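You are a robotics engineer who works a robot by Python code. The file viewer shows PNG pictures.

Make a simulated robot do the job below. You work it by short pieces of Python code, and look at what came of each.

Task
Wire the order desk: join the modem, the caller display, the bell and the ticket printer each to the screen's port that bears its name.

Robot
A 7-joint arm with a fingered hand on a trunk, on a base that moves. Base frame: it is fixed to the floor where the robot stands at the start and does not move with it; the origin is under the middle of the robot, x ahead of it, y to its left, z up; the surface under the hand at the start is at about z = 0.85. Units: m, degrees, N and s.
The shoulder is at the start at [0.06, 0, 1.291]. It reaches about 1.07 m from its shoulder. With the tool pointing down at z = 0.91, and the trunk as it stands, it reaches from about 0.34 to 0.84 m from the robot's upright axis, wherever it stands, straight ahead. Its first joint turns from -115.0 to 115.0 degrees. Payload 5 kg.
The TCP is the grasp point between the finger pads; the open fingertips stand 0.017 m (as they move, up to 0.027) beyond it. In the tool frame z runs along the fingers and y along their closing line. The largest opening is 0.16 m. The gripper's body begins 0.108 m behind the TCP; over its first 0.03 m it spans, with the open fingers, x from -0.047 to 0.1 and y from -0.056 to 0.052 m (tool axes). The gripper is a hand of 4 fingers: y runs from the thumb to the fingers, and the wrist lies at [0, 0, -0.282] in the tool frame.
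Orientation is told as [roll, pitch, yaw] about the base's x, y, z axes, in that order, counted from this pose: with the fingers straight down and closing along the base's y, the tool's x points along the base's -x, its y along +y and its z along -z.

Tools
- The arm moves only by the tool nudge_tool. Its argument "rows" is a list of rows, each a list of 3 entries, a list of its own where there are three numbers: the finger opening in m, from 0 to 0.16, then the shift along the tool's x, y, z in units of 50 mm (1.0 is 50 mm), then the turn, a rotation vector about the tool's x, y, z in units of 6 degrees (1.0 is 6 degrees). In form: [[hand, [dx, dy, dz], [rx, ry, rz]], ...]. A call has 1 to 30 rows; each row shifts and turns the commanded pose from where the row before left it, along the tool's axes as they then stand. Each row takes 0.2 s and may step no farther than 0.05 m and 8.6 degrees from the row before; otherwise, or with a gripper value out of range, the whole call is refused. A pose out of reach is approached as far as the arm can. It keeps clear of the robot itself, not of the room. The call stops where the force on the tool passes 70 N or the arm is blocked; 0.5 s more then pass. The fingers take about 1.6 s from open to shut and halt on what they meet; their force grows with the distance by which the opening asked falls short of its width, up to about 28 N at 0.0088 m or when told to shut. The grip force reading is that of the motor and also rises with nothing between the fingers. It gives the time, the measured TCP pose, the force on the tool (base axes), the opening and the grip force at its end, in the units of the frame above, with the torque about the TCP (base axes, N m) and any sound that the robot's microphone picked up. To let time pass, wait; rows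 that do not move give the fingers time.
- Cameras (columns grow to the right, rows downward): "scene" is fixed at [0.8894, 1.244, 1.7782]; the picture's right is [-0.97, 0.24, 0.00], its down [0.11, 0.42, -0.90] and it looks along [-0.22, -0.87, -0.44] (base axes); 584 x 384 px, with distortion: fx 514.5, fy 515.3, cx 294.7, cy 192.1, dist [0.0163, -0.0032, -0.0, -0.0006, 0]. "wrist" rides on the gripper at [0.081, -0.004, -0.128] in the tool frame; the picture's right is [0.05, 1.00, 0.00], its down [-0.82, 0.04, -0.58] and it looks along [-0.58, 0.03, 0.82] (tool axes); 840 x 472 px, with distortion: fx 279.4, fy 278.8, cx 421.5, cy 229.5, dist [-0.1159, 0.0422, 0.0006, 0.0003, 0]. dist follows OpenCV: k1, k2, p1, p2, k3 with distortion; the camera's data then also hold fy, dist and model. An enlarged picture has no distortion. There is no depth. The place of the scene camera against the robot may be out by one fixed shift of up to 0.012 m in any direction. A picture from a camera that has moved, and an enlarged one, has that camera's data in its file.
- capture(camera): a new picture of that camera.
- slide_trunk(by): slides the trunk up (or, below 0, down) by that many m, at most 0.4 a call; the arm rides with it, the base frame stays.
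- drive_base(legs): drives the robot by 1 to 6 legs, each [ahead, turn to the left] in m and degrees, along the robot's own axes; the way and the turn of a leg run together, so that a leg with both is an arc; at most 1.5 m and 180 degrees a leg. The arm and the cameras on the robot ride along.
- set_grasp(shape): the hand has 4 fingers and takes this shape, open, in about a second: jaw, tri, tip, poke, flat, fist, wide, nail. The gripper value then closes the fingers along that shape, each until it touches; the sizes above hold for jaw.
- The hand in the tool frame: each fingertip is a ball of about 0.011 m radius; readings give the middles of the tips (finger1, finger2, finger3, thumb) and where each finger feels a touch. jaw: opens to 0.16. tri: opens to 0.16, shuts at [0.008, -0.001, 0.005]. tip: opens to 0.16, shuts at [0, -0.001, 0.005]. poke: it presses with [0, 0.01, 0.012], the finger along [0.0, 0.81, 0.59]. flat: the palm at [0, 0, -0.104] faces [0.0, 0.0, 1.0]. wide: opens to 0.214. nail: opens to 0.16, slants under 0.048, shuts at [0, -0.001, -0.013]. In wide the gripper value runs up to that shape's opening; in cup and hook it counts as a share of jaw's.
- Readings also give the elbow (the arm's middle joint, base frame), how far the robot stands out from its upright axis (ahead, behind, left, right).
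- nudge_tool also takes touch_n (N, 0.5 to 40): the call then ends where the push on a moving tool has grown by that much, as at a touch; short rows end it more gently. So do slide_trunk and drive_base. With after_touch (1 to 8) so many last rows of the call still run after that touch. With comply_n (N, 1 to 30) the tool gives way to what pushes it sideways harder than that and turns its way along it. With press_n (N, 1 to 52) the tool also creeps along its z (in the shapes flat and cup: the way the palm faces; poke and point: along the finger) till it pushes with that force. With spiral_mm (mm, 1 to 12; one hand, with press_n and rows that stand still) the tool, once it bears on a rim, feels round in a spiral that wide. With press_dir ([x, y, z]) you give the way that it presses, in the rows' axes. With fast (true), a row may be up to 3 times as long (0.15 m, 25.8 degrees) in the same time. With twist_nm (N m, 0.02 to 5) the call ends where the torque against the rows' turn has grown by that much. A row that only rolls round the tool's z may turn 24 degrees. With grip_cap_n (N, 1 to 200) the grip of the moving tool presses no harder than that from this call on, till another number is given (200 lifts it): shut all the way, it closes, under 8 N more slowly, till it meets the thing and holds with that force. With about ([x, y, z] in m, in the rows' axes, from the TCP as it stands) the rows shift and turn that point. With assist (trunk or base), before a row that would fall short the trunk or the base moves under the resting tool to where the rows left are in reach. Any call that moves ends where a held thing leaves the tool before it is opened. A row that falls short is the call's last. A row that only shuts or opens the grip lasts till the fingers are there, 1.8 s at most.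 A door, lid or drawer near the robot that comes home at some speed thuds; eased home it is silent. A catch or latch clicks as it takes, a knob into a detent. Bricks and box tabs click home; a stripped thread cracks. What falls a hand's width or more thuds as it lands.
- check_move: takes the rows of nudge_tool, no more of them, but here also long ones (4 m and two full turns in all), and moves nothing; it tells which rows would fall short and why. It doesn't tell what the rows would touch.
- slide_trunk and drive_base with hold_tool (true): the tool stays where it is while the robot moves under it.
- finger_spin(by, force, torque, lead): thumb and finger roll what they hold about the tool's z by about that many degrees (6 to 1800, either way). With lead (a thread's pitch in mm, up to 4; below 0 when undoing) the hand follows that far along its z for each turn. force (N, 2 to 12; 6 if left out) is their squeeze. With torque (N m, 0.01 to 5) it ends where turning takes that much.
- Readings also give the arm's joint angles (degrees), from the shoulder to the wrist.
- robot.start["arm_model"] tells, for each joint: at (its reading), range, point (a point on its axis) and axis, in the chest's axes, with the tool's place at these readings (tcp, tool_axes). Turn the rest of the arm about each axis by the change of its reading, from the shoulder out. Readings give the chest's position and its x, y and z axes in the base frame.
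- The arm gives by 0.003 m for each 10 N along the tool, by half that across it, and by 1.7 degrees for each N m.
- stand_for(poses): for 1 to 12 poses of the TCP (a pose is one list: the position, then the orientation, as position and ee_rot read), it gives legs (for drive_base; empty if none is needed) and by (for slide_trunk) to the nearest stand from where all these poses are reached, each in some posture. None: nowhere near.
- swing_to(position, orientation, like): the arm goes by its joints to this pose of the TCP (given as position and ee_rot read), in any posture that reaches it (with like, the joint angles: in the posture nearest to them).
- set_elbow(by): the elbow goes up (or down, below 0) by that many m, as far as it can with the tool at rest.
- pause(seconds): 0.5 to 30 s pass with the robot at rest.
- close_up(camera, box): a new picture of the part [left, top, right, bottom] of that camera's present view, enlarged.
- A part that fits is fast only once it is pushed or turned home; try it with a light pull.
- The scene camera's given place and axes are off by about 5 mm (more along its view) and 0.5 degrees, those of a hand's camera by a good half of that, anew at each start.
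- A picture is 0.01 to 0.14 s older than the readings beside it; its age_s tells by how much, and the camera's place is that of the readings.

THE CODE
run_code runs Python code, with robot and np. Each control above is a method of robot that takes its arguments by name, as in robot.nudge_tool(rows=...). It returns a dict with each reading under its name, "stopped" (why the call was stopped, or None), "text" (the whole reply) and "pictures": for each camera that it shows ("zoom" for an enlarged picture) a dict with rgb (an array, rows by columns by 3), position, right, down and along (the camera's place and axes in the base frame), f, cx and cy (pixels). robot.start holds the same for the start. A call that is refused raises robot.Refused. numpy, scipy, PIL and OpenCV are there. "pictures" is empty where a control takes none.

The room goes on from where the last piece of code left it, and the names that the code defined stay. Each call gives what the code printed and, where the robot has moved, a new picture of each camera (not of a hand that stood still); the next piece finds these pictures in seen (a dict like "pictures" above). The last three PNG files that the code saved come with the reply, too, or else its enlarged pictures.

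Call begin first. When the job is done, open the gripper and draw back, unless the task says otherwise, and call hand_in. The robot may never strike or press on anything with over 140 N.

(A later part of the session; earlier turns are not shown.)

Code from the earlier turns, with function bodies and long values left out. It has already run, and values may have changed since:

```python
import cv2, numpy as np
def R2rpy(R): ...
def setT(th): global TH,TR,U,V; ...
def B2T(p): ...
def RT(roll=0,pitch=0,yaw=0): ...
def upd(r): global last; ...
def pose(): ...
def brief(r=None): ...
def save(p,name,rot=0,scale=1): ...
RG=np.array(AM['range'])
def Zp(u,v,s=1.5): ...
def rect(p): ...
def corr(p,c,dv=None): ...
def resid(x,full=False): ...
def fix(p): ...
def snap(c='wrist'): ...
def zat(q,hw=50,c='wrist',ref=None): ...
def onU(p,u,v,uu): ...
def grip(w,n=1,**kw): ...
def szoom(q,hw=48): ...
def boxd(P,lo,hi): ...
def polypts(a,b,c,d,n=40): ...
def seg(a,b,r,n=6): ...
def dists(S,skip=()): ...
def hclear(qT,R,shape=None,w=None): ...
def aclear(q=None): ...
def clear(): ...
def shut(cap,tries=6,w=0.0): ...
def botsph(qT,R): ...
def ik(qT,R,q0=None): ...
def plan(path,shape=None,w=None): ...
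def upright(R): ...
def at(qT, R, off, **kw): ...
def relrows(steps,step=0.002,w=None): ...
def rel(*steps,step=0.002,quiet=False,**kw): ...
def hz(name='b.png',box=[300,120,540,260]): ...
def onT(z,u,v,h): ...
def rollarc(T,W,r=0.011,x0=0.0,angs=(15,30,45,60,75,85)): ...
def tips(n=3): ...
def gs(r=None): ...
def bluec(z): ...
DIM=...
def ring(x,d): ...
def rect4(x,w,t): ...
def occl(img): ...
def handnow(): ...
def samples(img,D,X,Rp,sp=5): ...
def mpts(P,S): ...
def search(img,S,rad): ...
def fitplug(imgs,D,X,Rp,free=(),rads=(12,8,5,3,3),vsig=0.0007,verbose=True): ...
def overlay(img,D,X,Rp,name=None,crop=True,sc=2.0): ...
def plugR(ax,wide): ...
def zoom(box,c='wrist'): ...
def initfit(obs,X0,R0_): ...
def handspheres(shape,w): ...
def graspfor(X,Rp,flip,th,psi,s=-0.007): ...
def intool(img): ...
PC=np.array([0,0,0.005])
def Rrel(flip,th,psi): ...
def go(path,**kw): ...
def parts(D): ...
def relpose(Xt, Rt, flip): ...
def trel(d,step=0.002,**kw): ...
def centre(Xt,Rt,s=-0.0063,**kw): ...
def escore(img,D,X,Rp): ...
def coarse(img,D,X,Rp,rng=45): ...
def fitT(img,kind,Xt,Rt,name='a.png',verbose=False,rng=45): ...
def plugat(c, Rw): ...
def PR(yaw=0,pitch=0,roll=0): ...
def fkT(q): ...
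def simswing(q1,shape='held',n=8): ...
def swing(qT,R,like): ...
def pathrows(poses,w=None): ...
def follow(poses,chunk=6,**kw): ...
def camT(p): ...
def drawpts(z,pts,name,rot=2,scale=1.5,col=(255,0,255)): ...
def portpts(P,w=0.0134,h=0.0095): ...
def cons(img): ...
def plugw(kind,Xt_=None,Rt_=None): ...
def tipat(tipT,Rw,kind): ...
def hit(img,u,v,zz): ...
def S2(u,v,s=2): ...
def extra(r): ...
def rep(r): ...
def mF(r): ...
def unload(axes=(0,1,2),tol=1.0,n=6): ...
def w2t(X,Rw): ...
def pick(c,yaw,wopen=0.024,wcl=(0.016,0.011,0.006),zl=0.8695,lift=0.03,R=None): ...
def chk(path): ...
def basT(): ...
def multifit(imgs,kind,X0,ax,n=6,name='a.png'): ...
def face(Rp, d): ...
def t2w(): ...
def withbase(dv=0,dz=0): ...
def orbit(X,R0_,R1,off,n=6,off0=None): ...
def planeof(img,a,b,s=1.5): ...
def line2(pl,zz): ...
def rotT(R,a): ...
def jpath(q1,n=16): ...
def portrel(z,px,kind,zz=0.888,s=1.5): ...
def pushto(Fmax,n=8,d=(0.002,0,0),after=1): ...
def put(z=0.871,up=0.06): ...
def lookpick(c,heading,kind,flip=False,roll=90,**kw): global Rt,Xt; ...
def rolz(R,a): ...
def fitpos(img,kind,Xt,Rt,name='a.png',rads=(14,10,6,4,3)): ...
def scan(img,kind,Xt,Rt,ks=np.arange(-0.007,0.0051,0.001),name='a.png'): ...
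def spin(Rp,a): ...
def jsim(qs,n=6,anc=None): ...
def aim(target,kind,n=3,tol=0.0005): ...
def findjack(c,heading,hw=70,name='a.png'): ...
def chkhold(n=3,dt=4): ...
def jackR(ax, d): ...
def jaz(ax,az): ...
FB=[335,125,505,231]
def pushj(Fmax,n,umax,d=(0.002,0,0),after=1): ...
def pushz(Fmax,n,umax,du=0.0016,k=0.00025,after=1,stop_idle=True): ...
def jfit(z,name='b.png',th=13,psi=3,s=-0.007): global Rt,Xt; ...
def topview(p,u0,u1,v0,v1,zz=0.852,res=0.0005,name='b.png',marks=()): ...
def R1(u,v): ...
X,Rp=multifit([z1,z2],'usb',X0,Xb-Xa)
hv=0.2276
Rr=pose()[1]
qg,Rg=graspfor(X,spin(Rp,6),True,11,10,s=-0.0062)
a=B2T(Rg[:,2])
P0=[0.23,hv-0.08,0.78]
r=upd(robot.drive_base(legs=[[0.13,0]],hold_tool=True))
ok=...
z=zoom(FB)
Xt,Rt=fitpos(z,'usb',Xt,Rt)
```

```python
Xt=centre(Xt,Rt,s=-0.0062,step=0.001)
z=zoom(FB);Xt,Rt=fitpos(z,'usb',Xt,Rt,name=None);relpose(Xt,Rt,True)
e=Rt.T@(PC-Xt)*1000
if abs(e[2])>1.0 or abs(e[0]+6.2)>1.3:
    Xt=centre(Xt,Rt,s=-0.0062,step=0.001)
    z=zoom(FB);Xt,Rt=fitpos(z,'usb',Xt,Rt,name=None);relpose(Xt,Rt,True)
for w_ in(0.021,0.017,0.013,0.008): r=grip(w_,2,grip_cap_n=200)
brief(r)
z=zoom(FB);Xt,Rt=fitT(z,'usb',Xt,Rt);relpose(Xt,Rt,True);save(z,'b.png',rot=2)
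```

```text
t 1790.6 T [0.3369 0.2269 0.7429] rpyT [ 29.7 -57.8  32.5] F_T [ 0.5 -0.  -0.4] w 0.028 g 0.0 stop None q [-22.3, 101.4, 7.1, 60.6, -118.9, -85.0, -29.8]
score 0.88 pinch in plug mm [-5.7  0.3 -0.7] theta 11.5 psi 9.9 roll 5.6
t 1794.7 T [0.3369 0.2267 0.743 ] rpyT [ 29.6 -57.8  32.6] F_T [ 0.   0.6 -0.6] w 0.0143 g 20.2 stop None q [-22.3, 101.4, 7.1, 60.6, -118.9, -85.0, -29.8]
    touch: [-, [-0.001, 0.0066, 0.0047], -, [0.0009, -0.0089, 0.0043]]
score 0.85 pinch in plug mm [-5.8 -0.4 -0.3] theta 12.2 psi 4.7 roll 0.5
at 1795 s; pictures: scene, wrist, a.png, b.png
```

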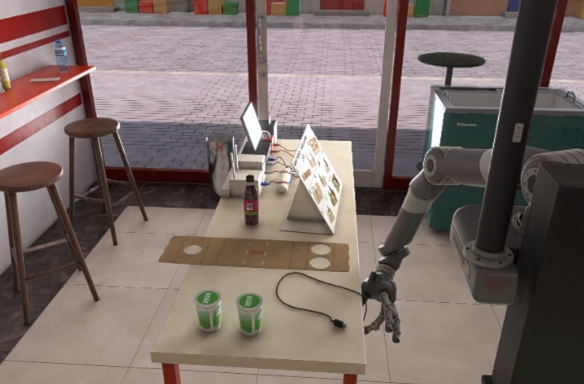

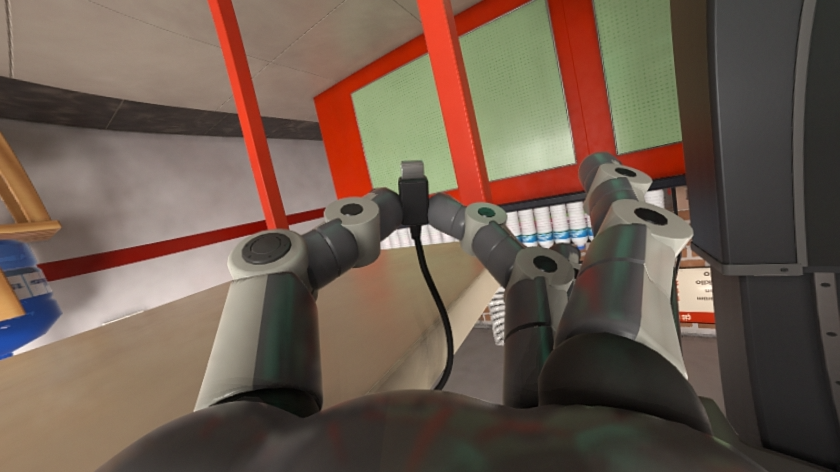

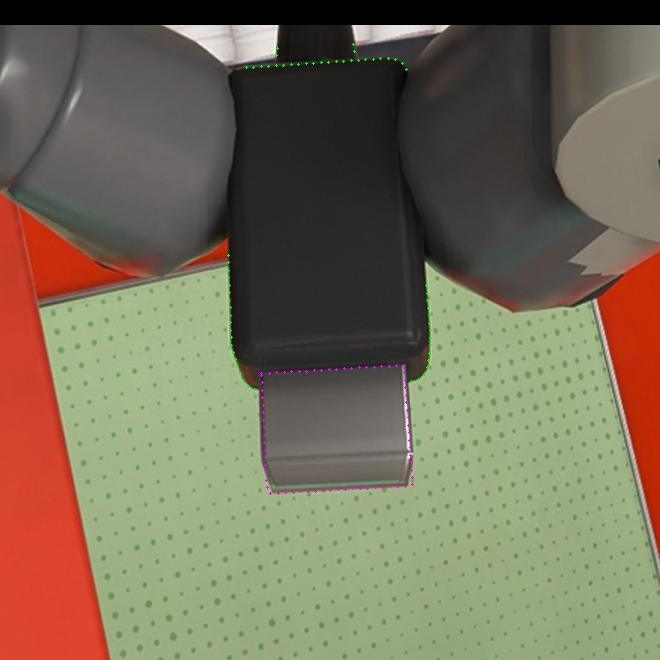

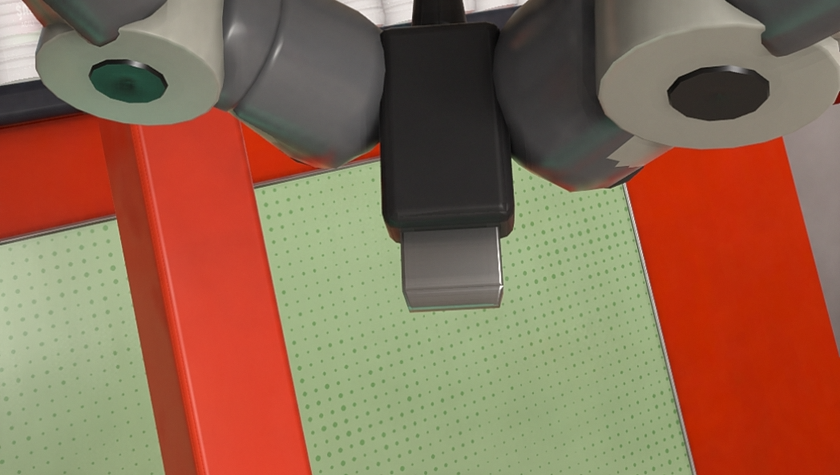

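```python
p0,Rg_=pose();p0=B2T(p0)
pathA=[(p0+[-0.03,-0.012,0.01],Rg_),([0.28,0.21,0.80],Rg_),([0.28,0.21,0.88],RT(22,-56,24)),([0.31,0.21,0.96],RT(15,-55,15)),([0.40,0.21,1.05],RT(10,-28,25))]
pathB=[([0.45,0.21,1.2],RT(0,-10,40)),([0.45,0.21,1.35],RT(0,-10,45)),([0.44,0.22,1.5],RT(0,-15,45)),([0.42,0.22,1.60],RT(0,-20,45))]
plan(pathA+pathB,'held',0.014)
print(RG.T)
```

```text
[0.307 0.215 0.753] err 0.0 [ -20.   99.    6.   63. -120.  -86.  -31.] H {'table': 0.0391, 'sign': 0.2164, 'cups': 0.3393, 'bottle': 0.4497} A {'table': 0.0885, 'sign': 0.1899, 'bottle': 0.4487, 'cups': 0.4722}
[0.28 0.21 0.8 ] err 0.0 [ -17.   91.    4.   74. -120.  -85.  -35.] H {'table': 0.0317, 'sign': 0.24, 'cups': 0.3544, 'bottle': 0.4665} A {'table': 0.1291, 'sign': 0.2216, 'bottle': 0.4736, 'cups': 0.4971}
[0.28 0.21 0.88] err 0.0 [ -12.   75.    5.   99. -112.  -70.  -48.] H {'table': 0.0519, 'sign': 0.2793, 'cups': 0.351, 'bottle': 0.4805} A {'table': 0.2261, 'sign': 0.321, 'cups': 0.5264, 'bottle': 0.5385}
[0.31 0.21 0.96] err 0.0 [ -8.  60.   9. 118. -98. -58. -59.] H {'table': 0.0948, 'sign': 0.2998, 'cups': 0.3257, 'bottle': 0.4745} A {'table': 0.2956, 'sign': 0.3957, 'cups': 0.5311, 'bottle': 0.5721}
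[0.4  0.21 1.05] err 0.0 [ -41.   38.   -1.  116. -118.  -47.  -17.] H {'table': 0.177, 'cups': 0.2552, 'sign': 0.2869, 'bottle': 0.394} A {'sign': 0.3518, 'table': 0.3832, 'cups': 0.4498, 'bottle': 0.4749}
[0.45 0.21 1.2 ] err 0.0 [ -63.   22.  -10.  107. -147.  -59.   19.] H {'cups': 0.2992, 'sign': 0.3254, 'table': 0.3299, 'bottle': 0.417} A {'sign': 0.4461, 'cups': 0.5151, 'table': 0.5521, 'bottle': 0.5523}
[0.45 0.21 1.35] err 0.0 [ -63.   14.   -9.   95. -143.  -84.   29.] H {'sign': 0.4104, 'cups': 0.4218, 'table': 0.4799, 'bottle': 0.5046} A {'table': 0.5521, 'sign': 0.5596, 'cups': 0.6516, 'bottle': 0.6637}
[0.44 0.22 1.5 ] err 0.0 [ -60.   10.   -9.   78. -128. -109.   42.] H {'sign': 0.5155, 'cups': 0.5605, 'bottle': 0.6133, 'table': 0.6276} A {'table': 0.5521, 'sign': 0.687, 'cups': 0.6987, 'bottle': 0.7917}
[0.42 0.22 1.6 ] err 0.0 [ -54.   11.   -7.   63. -110. -131.   55.] H {'sign': 0.5961, 'cups': 0.6608, 'bottle': 0.6962, 'table': 0.7255} A {'table': 0.5521, 'cups': 0.6987, 'sign': 0.773, 'bottle': 0.8796}
[[-112.  -18. -147.    2. -164. -164. -172.]
 [ 112.  155.  147.  147.  164.  164.  172.]]
at 1795 s; pictures: none, as the robot has not moved
```

```python
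ok=go(pathA[:2],step=0.008,touch_n=4)
if ok: ok=go(pathA[2:],step=0.015,ang=5)
if ok: ok=go(pathB[:1],step=0.015,ang=5)
```

```text
t 1796.4 T [0.3067 0.216  0.7518] rpyT [ 29.6 -57.8  32.5] F_T [-0.1 -0.3 -0.4] w 0.0143 g 19.5 stop None q [-19.8, 99.2, 5.4, 64.0, -119.2, -85.6, -31.9]
    touch: [-, [-0.0015, 0.0075, 0.0064], -, [0.0017, -0.0091, 0.0039]]
hand {'table': 0.0395, 'sign': 0.2174, 'cups': 0.3394, 'bottle': 0.4506} arm {'table': 0.088, 'sign': 0.1909, 'bottle': 0.4491, 'cups': 0.47} [0.126 0.12  1.247]
t 1799.4 T [0.2819 0.2102 0.8004] rpyT [ 29.5 -57.7  32.7] F_T [-0.8 -0.7  0.7] w 0.0143 g 20.1 stop None q [-17.0, 90.9, 4.9, 74.4, -120.9, -84.2, -34.5]
    touch: [-, [-0.001, 0.0065, 0.0055], -, [0.0012, -0.0096, 0.004]]
hand {'table': 0.0297, 'sign': 0.239, 'cups': 0.3524, 'bottle': 0.465} arm {'table': 0.1284, 'sign': 0.2208, 'bottle': 0.4718, 'cups': 0.4951} [0.111 0.104 1.302]
t 1801.2 T [0.2774 0.2088 0.8788] rpyT [ 21.8 -56.4  24.3] F_T [ 0.1 -0.3  0.3] w 0.0143 g 19.9 stop None q [-10.6, 74.9, 5.7, 99.2, -113.6, -68.9, -47.7]
    touch: [-, [-0.001, 0.0064, 0.0049], -, [0.0008, -0.0085, 0.0053]]
hand {'table': 0.0539, 'sign': 0.2793, 'cups': 0.3537, 'bottle': 0.4819} arm {'table': 0.227, 'sign': 0.3219, 'cups': 0.5282, 'bottle': 0.5402} [0.07  0.095 1.41 ]
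t 1802.9 T [0.3114 0.2112 0.9604] rpyT [ 15.  -54.5  15.2] F_T [-0.8  0.3 -0.6] w 0.0143 g 20.0 stop None q [-6.1, 60.4, 11.4, 118.5, -100.7, -55.4, -58.1]
    touch: [-, [-0.0008, 0.0068, 0.0051], -, [0.0002, -0.0091, 0.0042]]
hand {'table': 0.0947, 'sign': 0.3, 'cups': 0.3241, 'bottle': 0.4736} arm {'table': 0.2954, 'sign': 0.3956, 'cups': 0.5283, 'bottle': 0.5703} [0.04  0.119 1.505]
t 1805.2 T [0.3994 0.2098 1.0522] rpyT [  9.8 -28.5  24.7] F_T [ 0.3  0.3 -0.2] w 0.0143 g 19.7 stop None q [-37.4, 37.0, 3.2, 116.9, -120.1, -45.4, -16.3]
    touch: [-, [-0.0003, 0.0069, 0.0048], -, [0.001, -0.0096, 0.0037]]
hand {'table': 0.1793, 'cups': 0.2565, 'sign': 0.2877, 'bottle': 0.3951} arm {'sign': 0.3557, 'table': 0.3857, 'cups': 0.4525, 'bottle': 0.4788} [0.156 0.264 1.632]
t 1807.9 T [0.4501 0.2086 1.2   ] rpyT [ 0.2 -9.7 40.3] F_T [ 0.4 -0.5 -0.2] w 0.0143 g 20.3 stop None q [-61.7, 22.3, -8.3, 106.2, -147.8, -59.1, 19.9]
    touch: [-, [-0.0001, 0.0066, 0.005], -, [0.0013, -0.0089, 0.0044]]
hand {'cups': 0.2994, 'sign': 0.3241, 'table': 0.3298, 'bottle': 0.4157} arm {'sign': 0.4451, 'cups': 0.5144, 'bottle': 0.5508, 'table': 0.5516} [0.152 0.381 1.69 ]
at 1808 s; pictures: scene, wrist
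```

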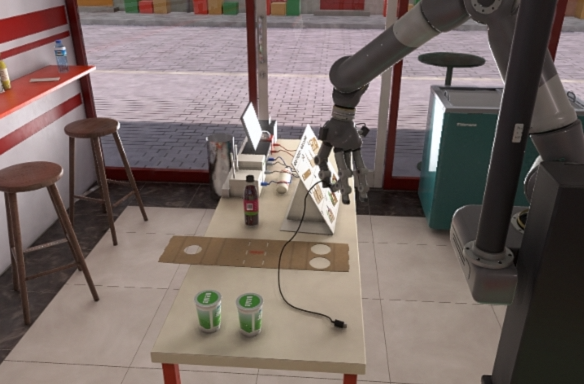

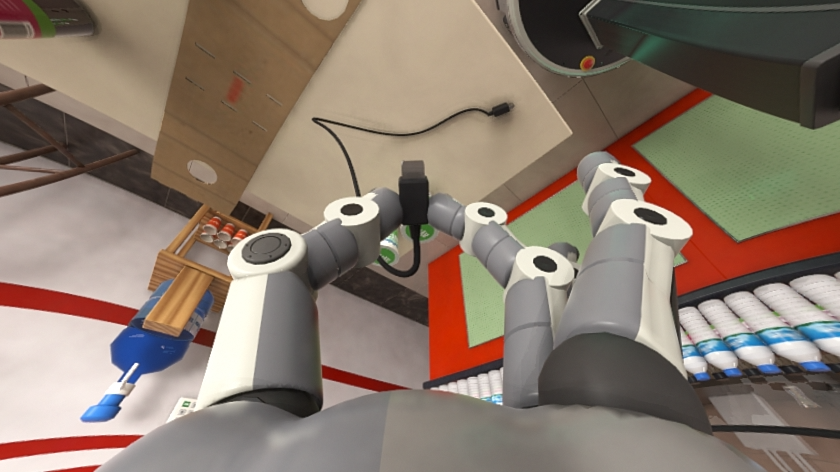

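```python
ok=go([([0.44,0.23,1.35],RT(0,-10,45)),([0.42,0.26,1.5],RT(0,-15,45)),([0.40,0.28,1.58],RT(0,-20,45))],step=0.012,ang=4)
r=upd(robot.pause(seconds=2))
```

```text
t 1811.4 T [0.4394 0.2323 1.3509] rpyT [  0.1 -10.1  45. ] F_T [ 0.4 -0.2 -0.4] w 0.0143 g 19.8 stop None q [-62.5, 10.9, -7.4, 98.3, -144.3, -82.3, 30.2]
    touch: [-, [0.0003, 0.0063, 0.0054], -, [0.0015, -0.009, 0.0037]]
hand {'cups': 0.423, 'sign': 0.4308, 'table': 0.4808, 'bottle': 0.525} arm {'table': 0.552, 'sign': 0.5749, 'cups': 0.653, 'bottle': 0.679} [0.089 0.417 1.72 ]
t 1814.8 T [0.4208 0.2578 1.4982] rpyT [ -0.2 -14.8  44.8] F_T [-0.4  0.7  0.2] w 0.0143 g 20.0 stop None q [-60.4, 4.0, -6.1, 86.0, -131.5, -105.7, 42.9]
    touch: [-, [-0.0001, 0.0076, 0.005], -, [0.0005, -0.0089, 0.0037]]
hand {'sign': 0.5446, 'cups': 0.5615, 'table': 0.626, 'bottle': 0.6418} arm {'table': 0.5519, 'cups': 0.6986, 'sign': 0.7079, 'bottle': 0.8129} [0.048 0.436 1.731]
t 1817.2 T [0.3997 0.2792 1.5806] rpyT [ -0.1 -20.2  45.1] F_T [ 0.3  0.5 -0.7] w 0.0143 g 20.1 stop None q [-58.2, 1.2, -6.1, 78.2, -118.6, -120.2, 51.7]
    touch: [-, [0.0002, 0.0075, 0.0049], -, [0.0015, -0.0092, 0.0042]]
hand {'sign': 0.6225, 'cups': 0.6446, 'table': 0.7068, 'bottle': 0.7212} arm {'table': 0.5519, 'cups': 0.6986, 'sign': 0.7842, 'bottle': 0.8912} [0.03  0.443 1.733]
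at 1820 s; pictures: scene, wrist
```

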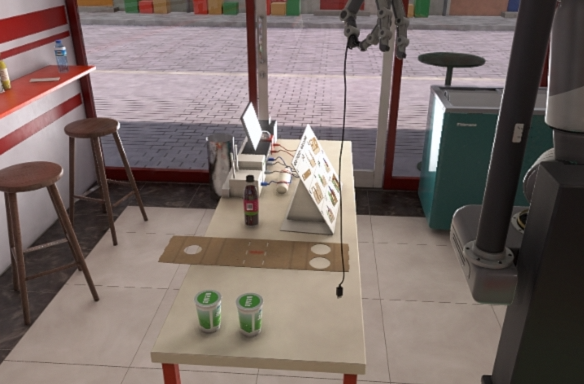

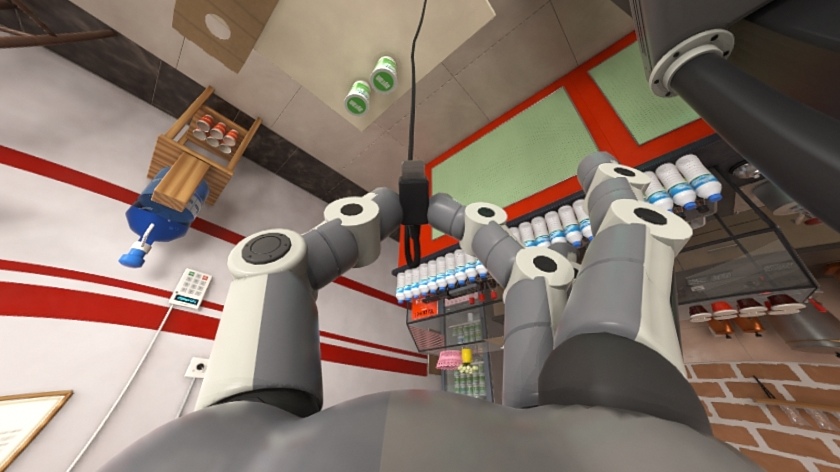

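```python
pathC=[([0.34,0.16,1.57],RT(0,-12,60)),([0.30,0.08,1.55],RT(0,-5,90)),([0.30,0.08,1.55],RT(0,5,130)),([0.31,0.08,1.55],RT(0,12,170))]
plan(pathC,'held',0.014)
```

```text
[0.34 0.16 1.57] err 0.0 [ -49.   10.  -10.   67. -116. -135.   33.] H {'sign': 0.5673, 'cups': 0.6708, 'bottle': 0.6812, 'table': 0.6998} A {'table': 0.5519, 'cups': 0.6986, 'sign': 0.7549, 'bottle': 0.8669}
[0.3  0.08 1.55] err 0.0 [ -43.   16.  -10.   62. -124. -135.   -4.] H {'sign': 0.5364, 'bottle': 0.6589, 'table': 0.681, 'cups': 0.6887} A {'table': 0.5519, 'cups': 0.6986, 'sign': 0.7307, 'bottle': 0.8453}
[0.3  0.08 1.55] err 0.0 [ -43.    8.   -6.   72. -140. -116.  -54.] H {'sign': 0.5428, 'bottle': 0.6646, 'table': 0.6814, 'cups': 0.6883} A {'table': 0.5519, 'cups': 0.6986, 'sign': 0.7479, 'bottle': 0.8628}
[0.31 0.08 1.55] err 0.0 [ -39.    6.   -6.   76. -135. -110. -100.] H {'sign': 0.5141, 'bottle': 0.6399, 'table': 0.6813, 'cups': 0.6855} A {'table': 0.5519, 'cups': 0.6986, 'sign': 0.7534, 'bottle': 0.8712}
at 1820 s; pictures: none, as the robot has not moved
```

```python
pathC=[([0.34,0.18,1.58],RT(0,-12,60)),([0.30,0.10,1.57],RT(0,-5,90)),([0.30,0.09,1.56],RT(0,5,130)),([0.32,0.08,1.56],RT(0,12,170))]
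ok=go(pathC,step=0.012,ang=4)
r=upd(robot.pause(seconds=2))
z=zoom(FB);Xt,Rt=fitT(z,'usb',Xt,Rt);relpose(Xt,Rt,True)
```

```text
t 1822.0 T [0.3392 0.1806 1.5793] rpyT [  0.1 -12.1  59.6] F_T [-0.3 -0.2 -0.3] w 0.0143 g 20.3 stop None q [-50.8, 8.3, -9.8, 68.2, -115.1, -136.6, 36.9]
    touch: [-, [0.0, 0.0072, 0.0048], -, [0.0008, -0.0088, 0.0041]]
hand {'sign': 0.585, 'cups': 0.6755, 'bottle': 0.6974, 'table': 0.7091} arm {'table': 0.5519, 'cups': 0.6986, 'sign': 0.7698, 'bottle': 0.8809} [0.062 0.407 1.725]
t 1824.4 T [0.2996 0.0991 1.5698] rpyT [ 0.2 -5.  89.9] F_T [ 0.5 -0.3 -0.1] w 0.0143 g 19.9 stop None q [-47.2, 14.1, -13.1, 61.9, -120.5, -139.2, 0.0]
    touch: [-, [-0.0001, 0.0069, 0.0048], -, [0.0008, -0.0092, 0.0032]]
hand {'sign': 0.5596, 'bottle': 0.6804, 'cups': 0.7, 'table': 0.7007} arm {'table': 0.5537, 'cups': 0.6999, 'sign': 0.7532, 'bottle': 0.8666} [0.083 0.375 1.715]
t 1827.4 T [0.3013 0.0919 1.5616] rpyT [ -0.3   5.5 130.3] F_T [-0.3  0.3 -0.8] w 0.0143 g 19.7 stop None q [-46.9, 6.7, -9.6, 72.7, -139.1, -117.1, -52.9]
    touch: [-, [0.0003, 0.006, 0.0049], -, [0.0006, -0.009, 0.0036]]
hand {'sign': 0.5562, 'bottle': 0.6768, 'table': 0.693, 'cups': 0.694} arm {'table': 0.5537, 'cups': 0.6998, 'sign': 0.7611, 'bottle': 0.8754} [0.049 0.409 1.729]
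t 1830.4 T [0.3203 0.0798 1.5589] rpyT [  0.   12.  170.2] F_T [-0.2  0.5  0.1] w 0.0143 g 19.2 stop None q [-41.8, 7.1, -8.0, 73.2, -134.2, -111.4, -98.6]
    touch: [-, [-0.0001, 0.0076, 0.0058], -, [0.0011, -0.009, 0.0042]]
hand {'sign': 0.5164, 'bottle': 0.6408, 'cups': 0.6882, 'table': 0.6896} arm {'table': 0.5536, 'cups': 0.6997, 'sign': 0.7568, 'bottle': 0.8735} [0.046 0.403 1.728]
score 0.74 pinch in plug mm [-6.6 -0.5 -1.8] theta 6.9 psi 3.6 roll 1.5
at 1833 s; pictures: scene, wrist, a.png
```

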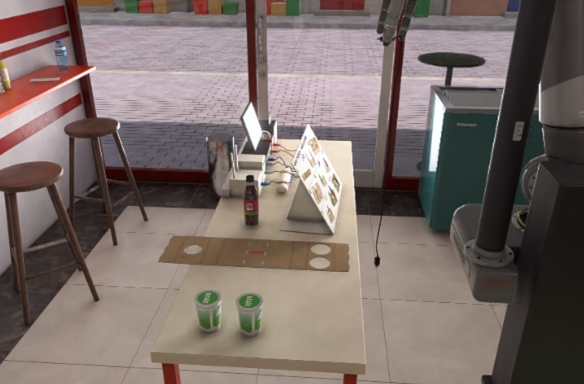

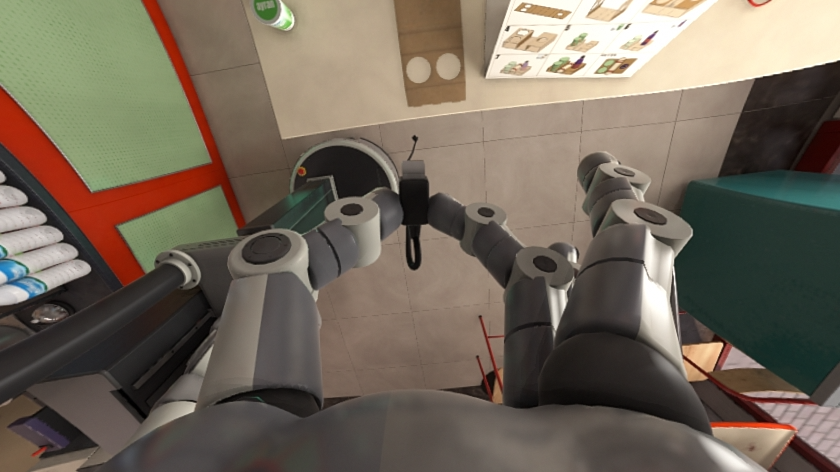

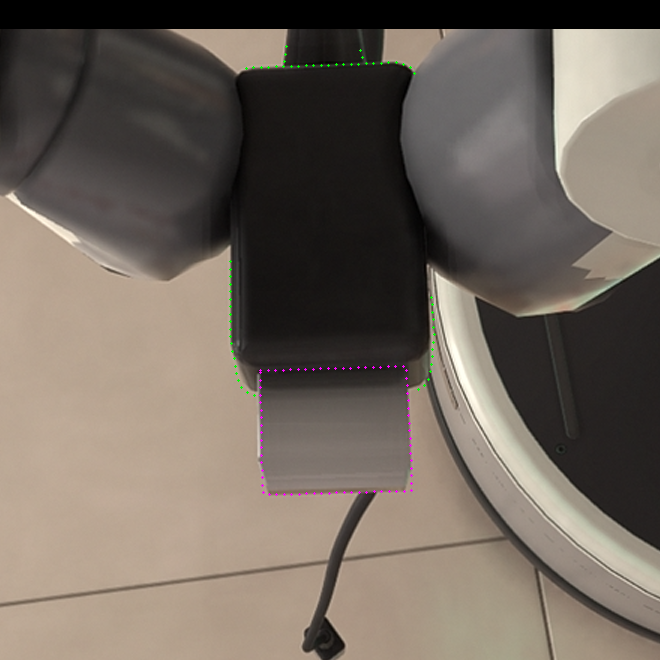

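```python
r=upd(robot.drive_base(legs=[[0.86,0]],touch_n=15));brief(r);print(basT())
r=upd(robot.pause(seconds=2))
```

```text
t 1850.2 T [ 0.3272 -0.7789  1.5582] rpyT [  0.   11.9 170.1] F_T [-0.1 -0.7  0.5] w 0.0143 g 20.3 stop None q [-41.9, 7.1, -8.0, 73.2, -134.3, -111.4, -98.5]
    touch: [-, [-0.0003, 0.007, 0.005], -, [-0.0009, -0.0091, 0.0037]]
(array([-0.002, -0.326]), -107.9)
at 1853 s; pictures: scene, wrist
```

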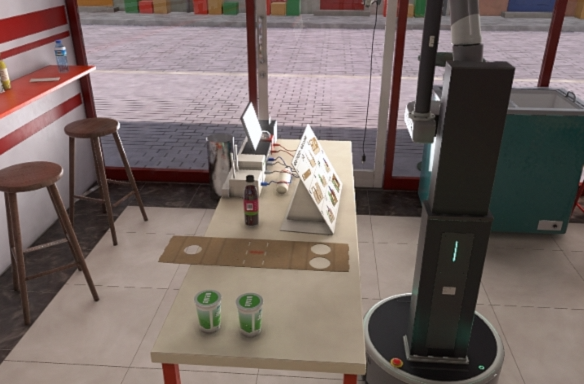

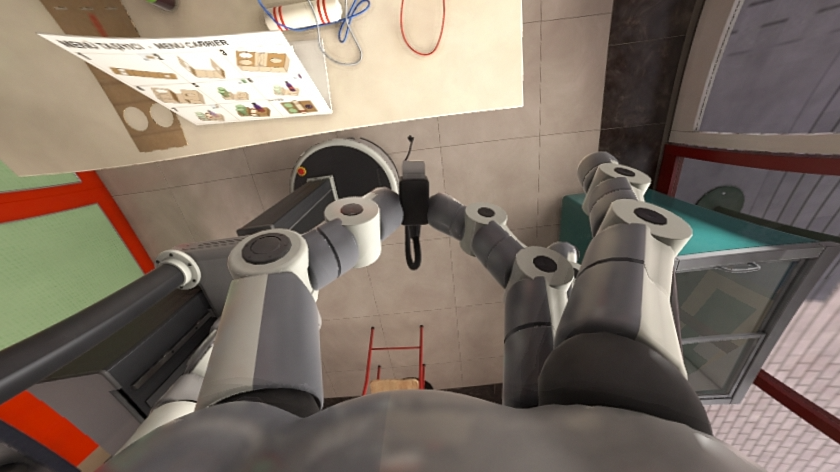

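```python
pD=[([0.32,-0.80,1.35],RT(0,12,171)),([0.32,-0.80,1.15],RT(0,12,171))]
plan(pD,'held',0.014)
pE=[([0.34,-0.80,1.02],RT(0,12,171)),([0.45,-0.79,0.99],RT(0,12,171)),([0.58,-0.765,0.96],RT(0,12,171)),([0.665,-0.752,0.93],RT(0,12,171)),([0.715,-0.752,0.893],RT(0,12,171))]
with withbase(-0.14): plan(pD+pE,'held',0.014)
```

```text
[ 0.32 -0.8   1.35] err 0.0 [ -41.    9.   -9.  101. -148.  -73. -123.] H {'sign': 0.3826, 'table': 0.4811, 'leg': 0.5379, 'panel': 0.5537} A {'sign': 0.5455, 'table': 0.5516, 'panel': 0.7109, 'wrap': 0.7238}
[ 0.32 -0.8   1.15] err 0.0 [ -38.   24.   -6.  114. -149.  -41. -143.] H {'table': 0.282, 'sign': 0.2951, 'leg': 0.3507, 'wrap': 0.4243} A {'sign': 0.4229, 'table': 0.5183, 'panel': 0.5951, 'leg': 0.5975}
[ 0.32 -0.8   1.35] err 0.0 [ -46.   -6.   -1.  119. -153.  -68. -111.] H {'sign': 0.3826, 'table': 0.4811, 'leg': 0.5379, 'panel': 0.5537} A {'sign': 0.5365, 'table': 0.5516, 'panel': 0.7109, 'wrap': 0.7215}
[ 0.32 -0.8   1.15] err 0.0 [ -44.   11.    1.  133. -157.  -31. -132.] H {'table': 0.282, 'sign': 0.2951, 'leg': 0.3507, 'wrap': 0.4243} A {'sign': 0.4229, 'table': 0.5183, 'panel': 0.5951, 'leg': 0.5975}
[ 0.34 -0.8   1.02] err 0.0 [ -39.   32.    9.  132. -160.   -9. -140.] H {'table': 0.1506, 'leg': 0.2341, 'sign': 0.2355, 'wrap': 0.3469} A {'sign': 0.338, 'table': 0.3867, 'leg': 0.4775, 'wrap': 0.5045}
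[ 0.45 -0.79  0.99] err 0.0 [ -55.   41.    2.  117. -158.  -13. -129.] H {'table': 0.1191, 'sign': 0.1683, 'leg': 0.2123, 'wrap': 0.2474} A {'sign': 0.2513, 'table': 0.3505, 'panel': 0.4109, 'dome': 0.4143}
[ 0.58  -0.765  0.96 ] err 0.0 [ -69.   53.   -4.   95. -156.  -24. -114.] H {'table': 0.0891, 'bell': 0.1405, 'dome': 0.1424, 'screen': 0.1441} A {'sign': 0.1716, 'panel': 0.2786, 'dome': 0.3107, 'screen': 0.3125}
[ 0.665 -0.752  0.93 ] err 0.0 [ -74.   65.   -7.   76. -155.  -33. -104.] H {'bell': 0.0522, 'screen': 0.0551, 'dome': 0.0584, 'table': 0.0591} A {'sign': 0.1502, 'panel': 0.1885, 'screen': 0.2428, 'dome': 0.2464}
[ 0.715 -0.752  0.893] err 0.0 [ -75.   75.   -8.   59. -154.  -40.  -98.] H {'bell': 0.0033, 'screen': 0.0035, 'dome': 0.0195, 'panel': 0.0196} A {'panel': 0.1287, 'sign': 0.154, 'screen': 0.1892, 'dome': 0.1962}
at 1853 s; pictures: none, as the robot has not moved
```

```python
ok=go(pD,step=0.015)
r=upd(robot.drive_base(legs=[[0.14,0]],hold_tool=True));brief(r);print(basT())
if ok: ok=go([([0.38,-0.80,1.06],RT(0,12,171))]+pE[1:3],step=0.012)
z=zoom(FB);Xt,Rt=fitT(z,'usb',Xt,Rt);relpose(Xt,Rt,True);plugw('usb')
```

```text
t 1858.0 T [ 0.3189 -0.8013  1.3511] rpyT [  0.   11.9 170.7] F_T [-0.8 -0.2  0.5] w 0.0143 g 19.9 stop None q [-39.7, 9.1, -8.0, 101.3, -148.0, -73.3, -122.6]
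    touch: [-, [0.0001, 0.0079, 0.0049], -, [0.0002, -0.0097, 0.0043]]
hand {'sign': 0.3844, 'table': 0.4823, 'leg': 0.539, 'panel': 0.5557} arm {'sign': 0.5455, 'table': 0.5516, 'panel': 0.7137, 'wrap': 0.7238} [ 0.058 -0.466  1.727]
t 1861.6 T [ 0.3217 -0.7977  1.1486] rpyT [  0.1  12.4 171.2] F_T [-0.6  0.8 -1.4] w 0.0143 g 19.6 stop None q [-38.8, 23.2, -6.9, 115.0, -148.5, -40.9, -144.0]
    touch: [-, [0.0004, 0.0066, 0.005], -, [-0.0008, -0.0086, 0.0045]]
hand {'table': 0.2803, 'sign': 0.2922, 'leg': 0.3504, 'wrap': 0.4212} arm {'sign': 0.42, 'table': 0.5166, 'panel': 0.5939, 'leg': 0.5971} [ 0.114 -0.536  1.689]
t 1865.5 T [ 0.3221 -0.7956  1.1493] rpyT [  0.1  12.4 171.3] F_T [-0.2 -0.3 -0.3] w 0.0143 g 19.8 stop None q [-49.3, 10.8, -4.8, 133.9, -153.7, -30.5, -134.4]
    touch: [-, [0.0003, 0.0061, 0.005], -, [0.0001, -0.0092, 0.0036]]
(array([ 0.   , -0.466]), -107.9)
t 1867.8 T [ 0.3811 -0.7996  1.0613] rpyT [  0.   12.1 171.1] F_T [-0.7 -0.2  0.3] w 0.0143 g 19.9 stop None q [-52.3, 27.6, -2.6, 127.1, -148.5, -19.1, -140.6]
    touch: [-, [0.0002, 0.007, 0.0047], -, [-0.0001, -0.0095, 0.0038]]
hand {'table': 0.1911, 'sign': 0.224, 'leg': 0.265, 'wrap': 0.3326} arm {'sign': 0.3338, 'table': 0.4222, 'panel': 0.502, 'leg': 0.508} [ 0.169 -0.656  1.674]
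t 1870.5 T [ 0.45  -0.791  0.989] rpyT [  0.   12.1 171.2] F_T [-0.8  0.1  0.1] w 0.0143 g 19.8 stop None q [-58.7, 41.3, -2.8, 116.8, -144.3, -14.7, -140.8]
    touch: [-, [-0.0003, 0.0075, 0.0052], -, [0.0, -0.0097, 0.0047]]
hand {'table': 0.118, 'sign': 0.1692, 'leg': 0.2062, 'wrap': 0.2476} arm {'sign': 0.2521, 'table': 0.3499, 'panel': 0.4115, 'dome': 0.4143} [ 0.243 -0.673  1.615]
t 1873.2 T [ 0.578  -0.7673  0.9582] rpyT [  0.   12.  171.1] F_T [-0.3 -1.8 -0.4] w 0.0143 g 20.1 stop None q [-73.5, 53.8, -10.6, 95.6, -142.5, -25.5, -123.9]
    touch: [-, [0.0003, 0.0073, 0.0049], -, [-0.0001, -0.0081, 0.0044]]
hand {'table': 0.0873, 'bell': 0.1418, 'dome': 0.1441, 'screen': 0.146} arm {'sign': 0.1726, 'panel': 0.2787, 'dome': 0.3096, 'screen': 0.3118} [ 0.32  -0.625  1.547]
score 0.75 pinch in plug mm [-6.5 -0.5 -1.7] theta 6.8 psi 2.7 roll 2.0
plug c [ 0.5854 -0.7676  0.9556] tip [ 0.6071 -0.7698  0.9576] ypr [-5.8 -5.4  1.1]
at 1874 s; pictures: scene, wrist, a.png
```

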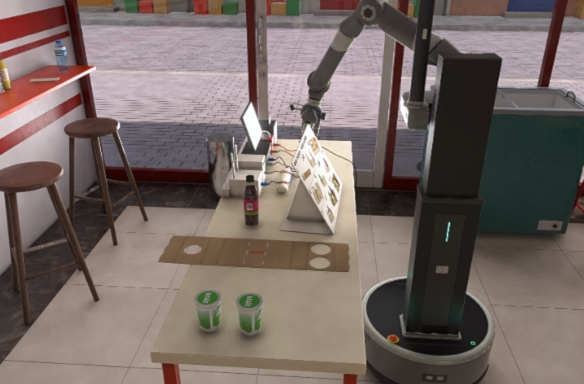

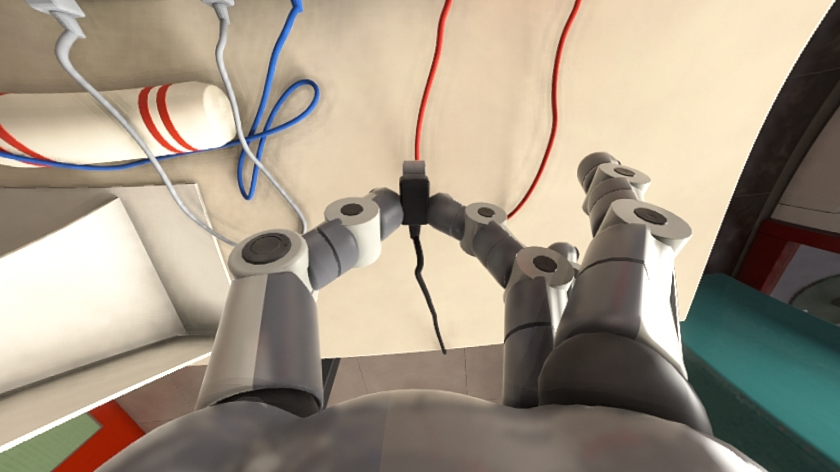

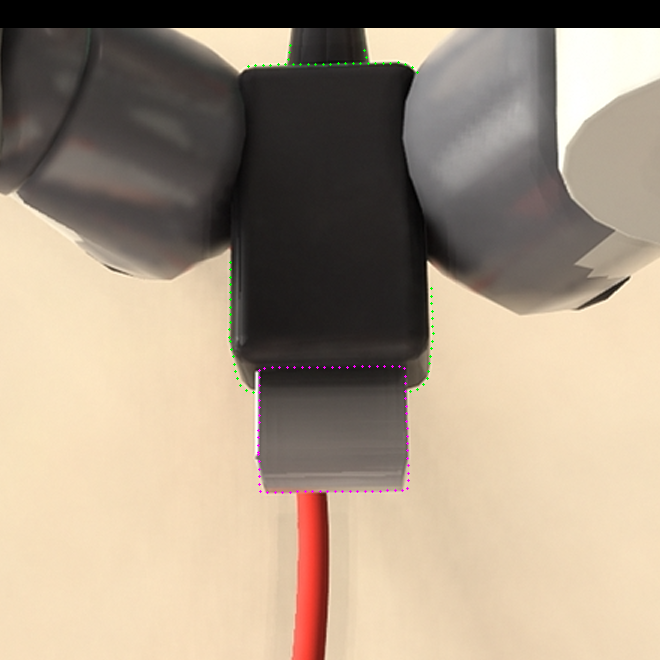

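```python
it=intool(z);best=None
for th in(6,9,12,15):
    R_=Rrel(True,th,3.5).T;X_=PC-R_@np.array([-5.8,-0.4,-0.3])/1000
    X1,R1_,_,_=fitplug([it],DIM['usb'],X_,R_,rads=(6,4,3,2),verbose=False);s=escore(it,DIM['usb'],X1,R1_)
    print(th,round(s,3),end=' ');relpose(X1,R1_,True)
    if best is None or s>best[0]: best=(s,X1,R1_)
_,Xt,Rt=best;overlay(it,DIM['usb'],Xt,Rt,'a.png',sc=1.5);plugw('usb')
p,R=pose()
zs=szoom(B2T(p+R@Xt),hw=14);save(zs,'b.png')
```

```text
6 0.769 pinch in plug mm [-6.3 -0.5 -1.4] theta 7.3 psi 2.7 roll 1.6
9 0.771 pinch in plug mm [-6.3 -0.5 -1.4] theta 7.4 psi 2.7 roll 1.5
12 0.769 pinch in plug mm [-6.3 -0.5 -1.3] theta 7.2 psi 2.7 roll 1.4
15 0.75 pinch in plug mm [-5.8 -0.5 -0.6] theta 10.6 psi 2.4 roll -0.1
plug c [ 0.5853 -0.7676  0.9552] tip [ 0.607  -0.7698  0.957 ] ypr [-5.8 -4.7  1.7]
at 1874 s; pictures: a.png, b.png
```

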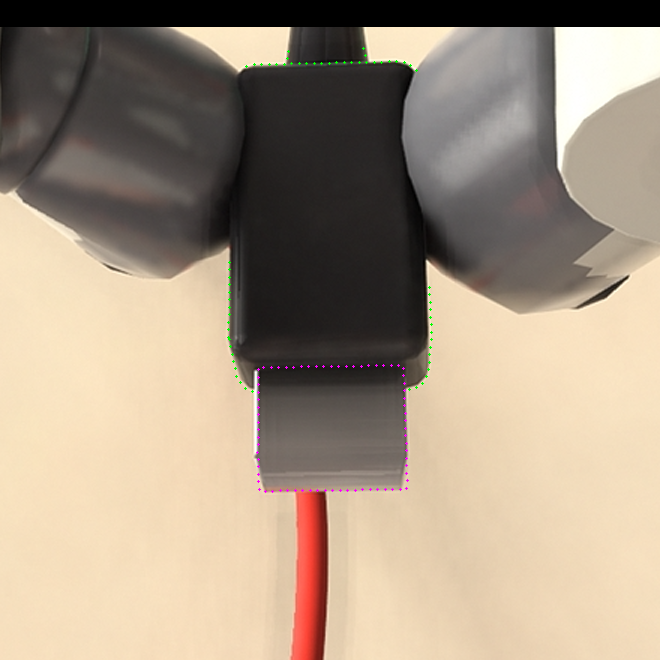

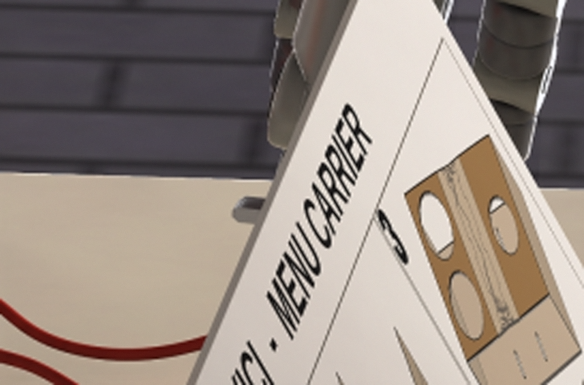

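```python
R_=Rrel(True,11,2.7).T;X_=PC-R_@np.array([-5.8,-0.5,-0.5])/1000
Xt,Rt=fitpos(z,'usb',X_,R_,name=None);relpose(Xt,Rt,True)
ok=go([([0.668,-0.752,0.935],RT(0,11,171))],step=0.01)
p,R=pose();plugw('usb')
zs=szoom(B2T(p+R@Xt)+[0.008,0,0],hw=12);overlay(zs,DIM['usb'],p+R@Xt,R@Rt,None)
pts=[B2T(p+R@(Xt+Rt@np.array([x,y,zz_])/1000)) for x,y,zz_ in[(13,8,6),(13,8,-6),(-13,8,6),(-13,8,-6),(22,5.7,2.2),(22,5.7,-2.2)]]
drawpts(zs,pts,'b.png',rot=0)
```

```text
score 0.75 pinch in plug mm [-5.7 -0.4 -0.4] theta 11.0 psi 2.7 roll -0.0
t 1876.1 T [ 0.6691 -0.7499  0.9363] rpyT [  0.1  11.1 170.6] F_T [-0.6  0.2 -0.4] w 0.0143 g 19.7 stop None q [-79.7, 65.3, -15.5, 74.7, -141.5, -38.1, -108.9]
    touch: [-, [-0.0004, 0.0075, 0.0045], -, [0.0, -0.0089, 0.0038]]
hand {'bell': 0.0496, 'screen': 0.0519, 'dome': 0.0554, 'table': 0.066} arm {'sign': 0.1556, 'panel': 0.1832, 'screen': 0.2462, 'dome': 0.2492} [ 0.36  -0.598  1.477]
plug c [ 0.6758 -0.7503  0.9319] tip [ 0.6977 -0.7526  0.932 ] ypr [-6.1 -0.3  3.3]
at 1877 s; pictures: scene, wrist, b.png
```

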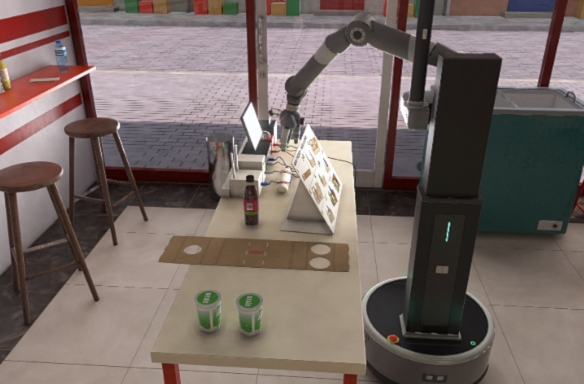

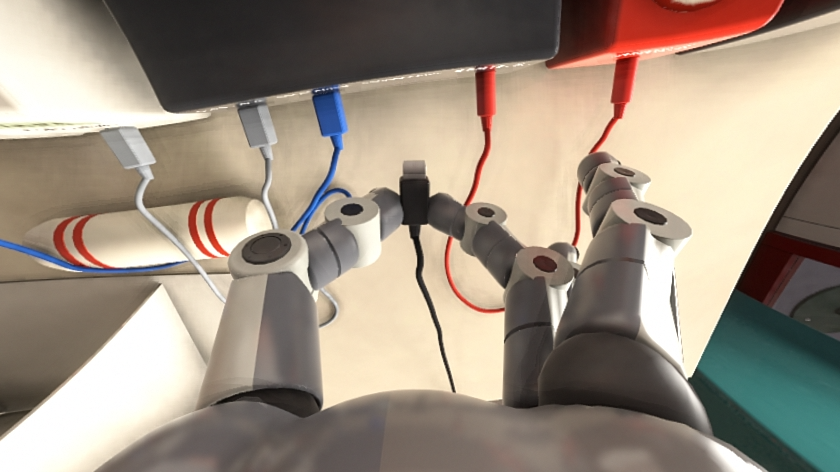

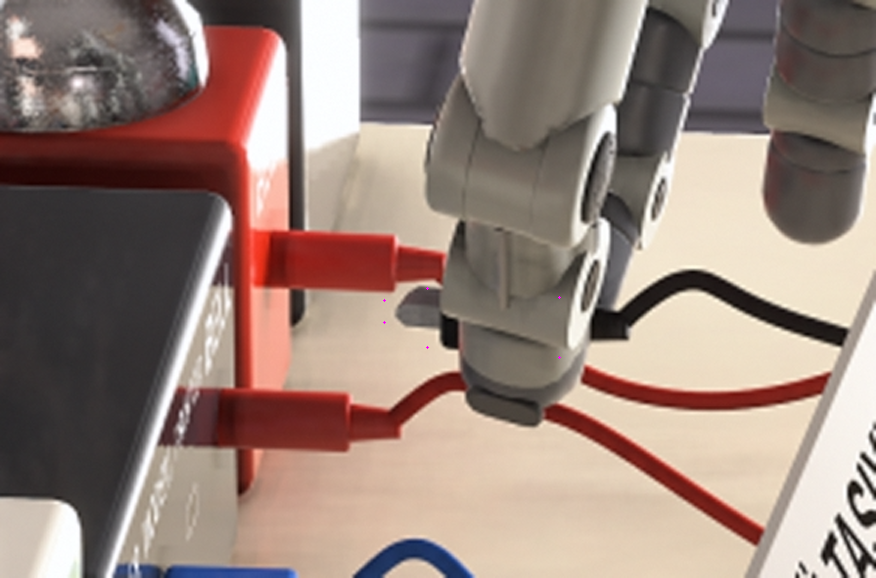

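```python
Rw=PR(-7,0,1)
q_,R_=tipat([0.696,-0.752,0.913],Rw,'usb');print(q_,R2rpy(TR.T@R_))
ok=go([(q_,R_)],step=0.005,touch_n=3)
Pm=np.array([0.7398,-0.752,0.888])
z=zat(Pm,hw=55);drawpts(cons(z),portpts(Pm),'a.png');plugw('usb')
```

```text
[ 0.6676 -0.7487  0.9175] [  2.4826  10.9512 170.1063]
t 1877.8 T [ 0.6679 -0.7484  0.9164] rpyT [  2.4  10.5 170.1] F_T [-0.7 -0.2  0.2] w 0.0143 g 19.9 stop None q [-82.9, 67.7, -18.8, 74.2, -140.4, -36.9, -107.6]
    touch: [-, [-0.0003, 0.007, 0.0044], -, [-0.0004, -0.0094, 0.0045]]
hand {'table': 0.0454, 'bell': 0.0519, 'screen': 0.053, 'dome': 0.0584} arm {'sign': 0.1358, 'panel': 0.174, 'screen': 0.2278, 'caller': 0.2343} [ 0.367 -0.58   1.461]
plug c [ 0.6745 -0.7491  0.9119] tip [ 0.6963 -0.7517  0.9117] ypr [-7.   0.4  1.1]
at 1878 s; pictures: scene, wrist, a.png
```

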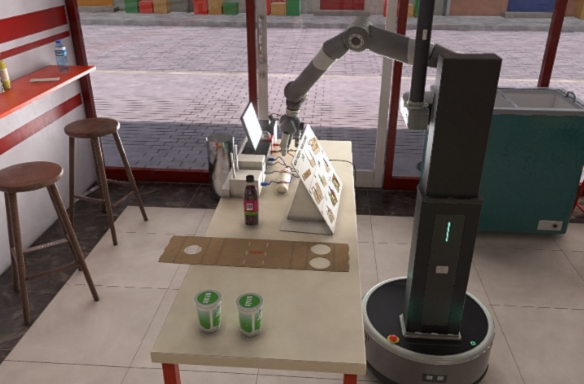

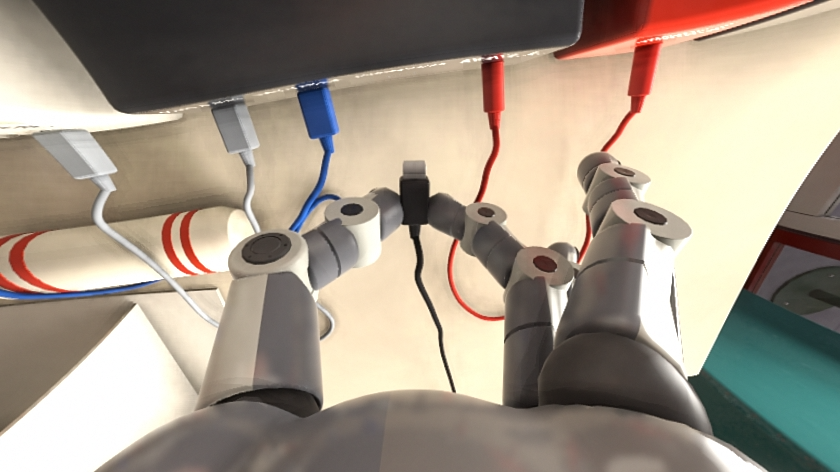

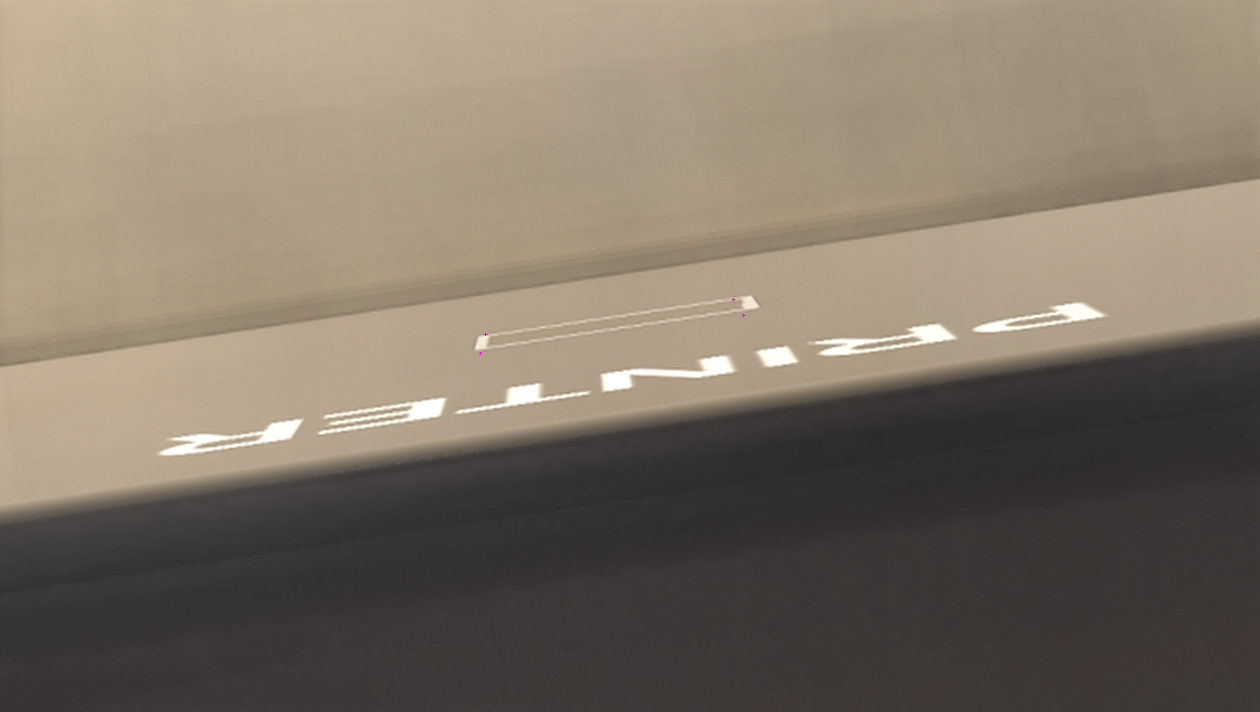

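```python
d=portrel(z,(616.5,323),'usb');Pm=hit(cons(z),*Zp(616.5,323),0.888);print(Pm)
q_,R_=tipat(Pm+[-0.012,0,0],Rw,'usb')
ok=go([(q_,R_)],step=0.004,touch_n=2)
aim(Pm+[-0.004,0,0],'usb')
zs=szoom(Pm+[-0.012,0,0],hw=11)
p,R=pose()
pts=[B2T(p+R@(Xt+Rt@np.array([x,y,zz_])/1000)) for x,y,zz_ in[(13,8,6),(13,8,-6),(22,5.7,2.2),(22,5.7,-2.2)]]
drawpts(zs,pts+portpts(Pm,0.0134,0.006),'b.png',rot=0)
z=zoom(FB);save(z,'a.png',rot=2)
```

```text
plug c [ 0.6745 -0.7491  0.9119] tip [ 0.6963 -0.7517  0.9117] ypr [-7.   0.4  1.1]
port [ 0.7397 -0.7517  0.888 ] port-tip [ 43.4   0.1 -23.7]
[ 0.7397 -0.7517  0.888 ]
t 1880.3 T [ 0.6994 -0.7501  0.8925] rpyT [  2.4  11.1 170.2] F_T [-1.3  0.1 -0.9] w 0.0143 g 20.1 stop None q [-82.8, 74.0, -19.5, 64.4, -139.9, -40.0, -103.6]
    touch: [-, [-0.0005, 0.0068, 0.0041], -, [-0.0004, -0.01, 0.0036]]
hand {'screen': 0.0193, 'bell': 0.0205, 'table': 0.0214, 'panel': 0.0306} arm {'sign': 0.1366, 'panel': 0.1386, 'screen': 0.1944, 'caller': 0.2037} [ 0.377 -0.582  1.42 ]
plug c [ 0.7161 -0.7503  0.8878] tip [ 0.7379 -0.753   0.8879] ypr [-6.9 -0.2  1.1]
at 1884 s; pictures: scene, wrist, b.png, a.png
```

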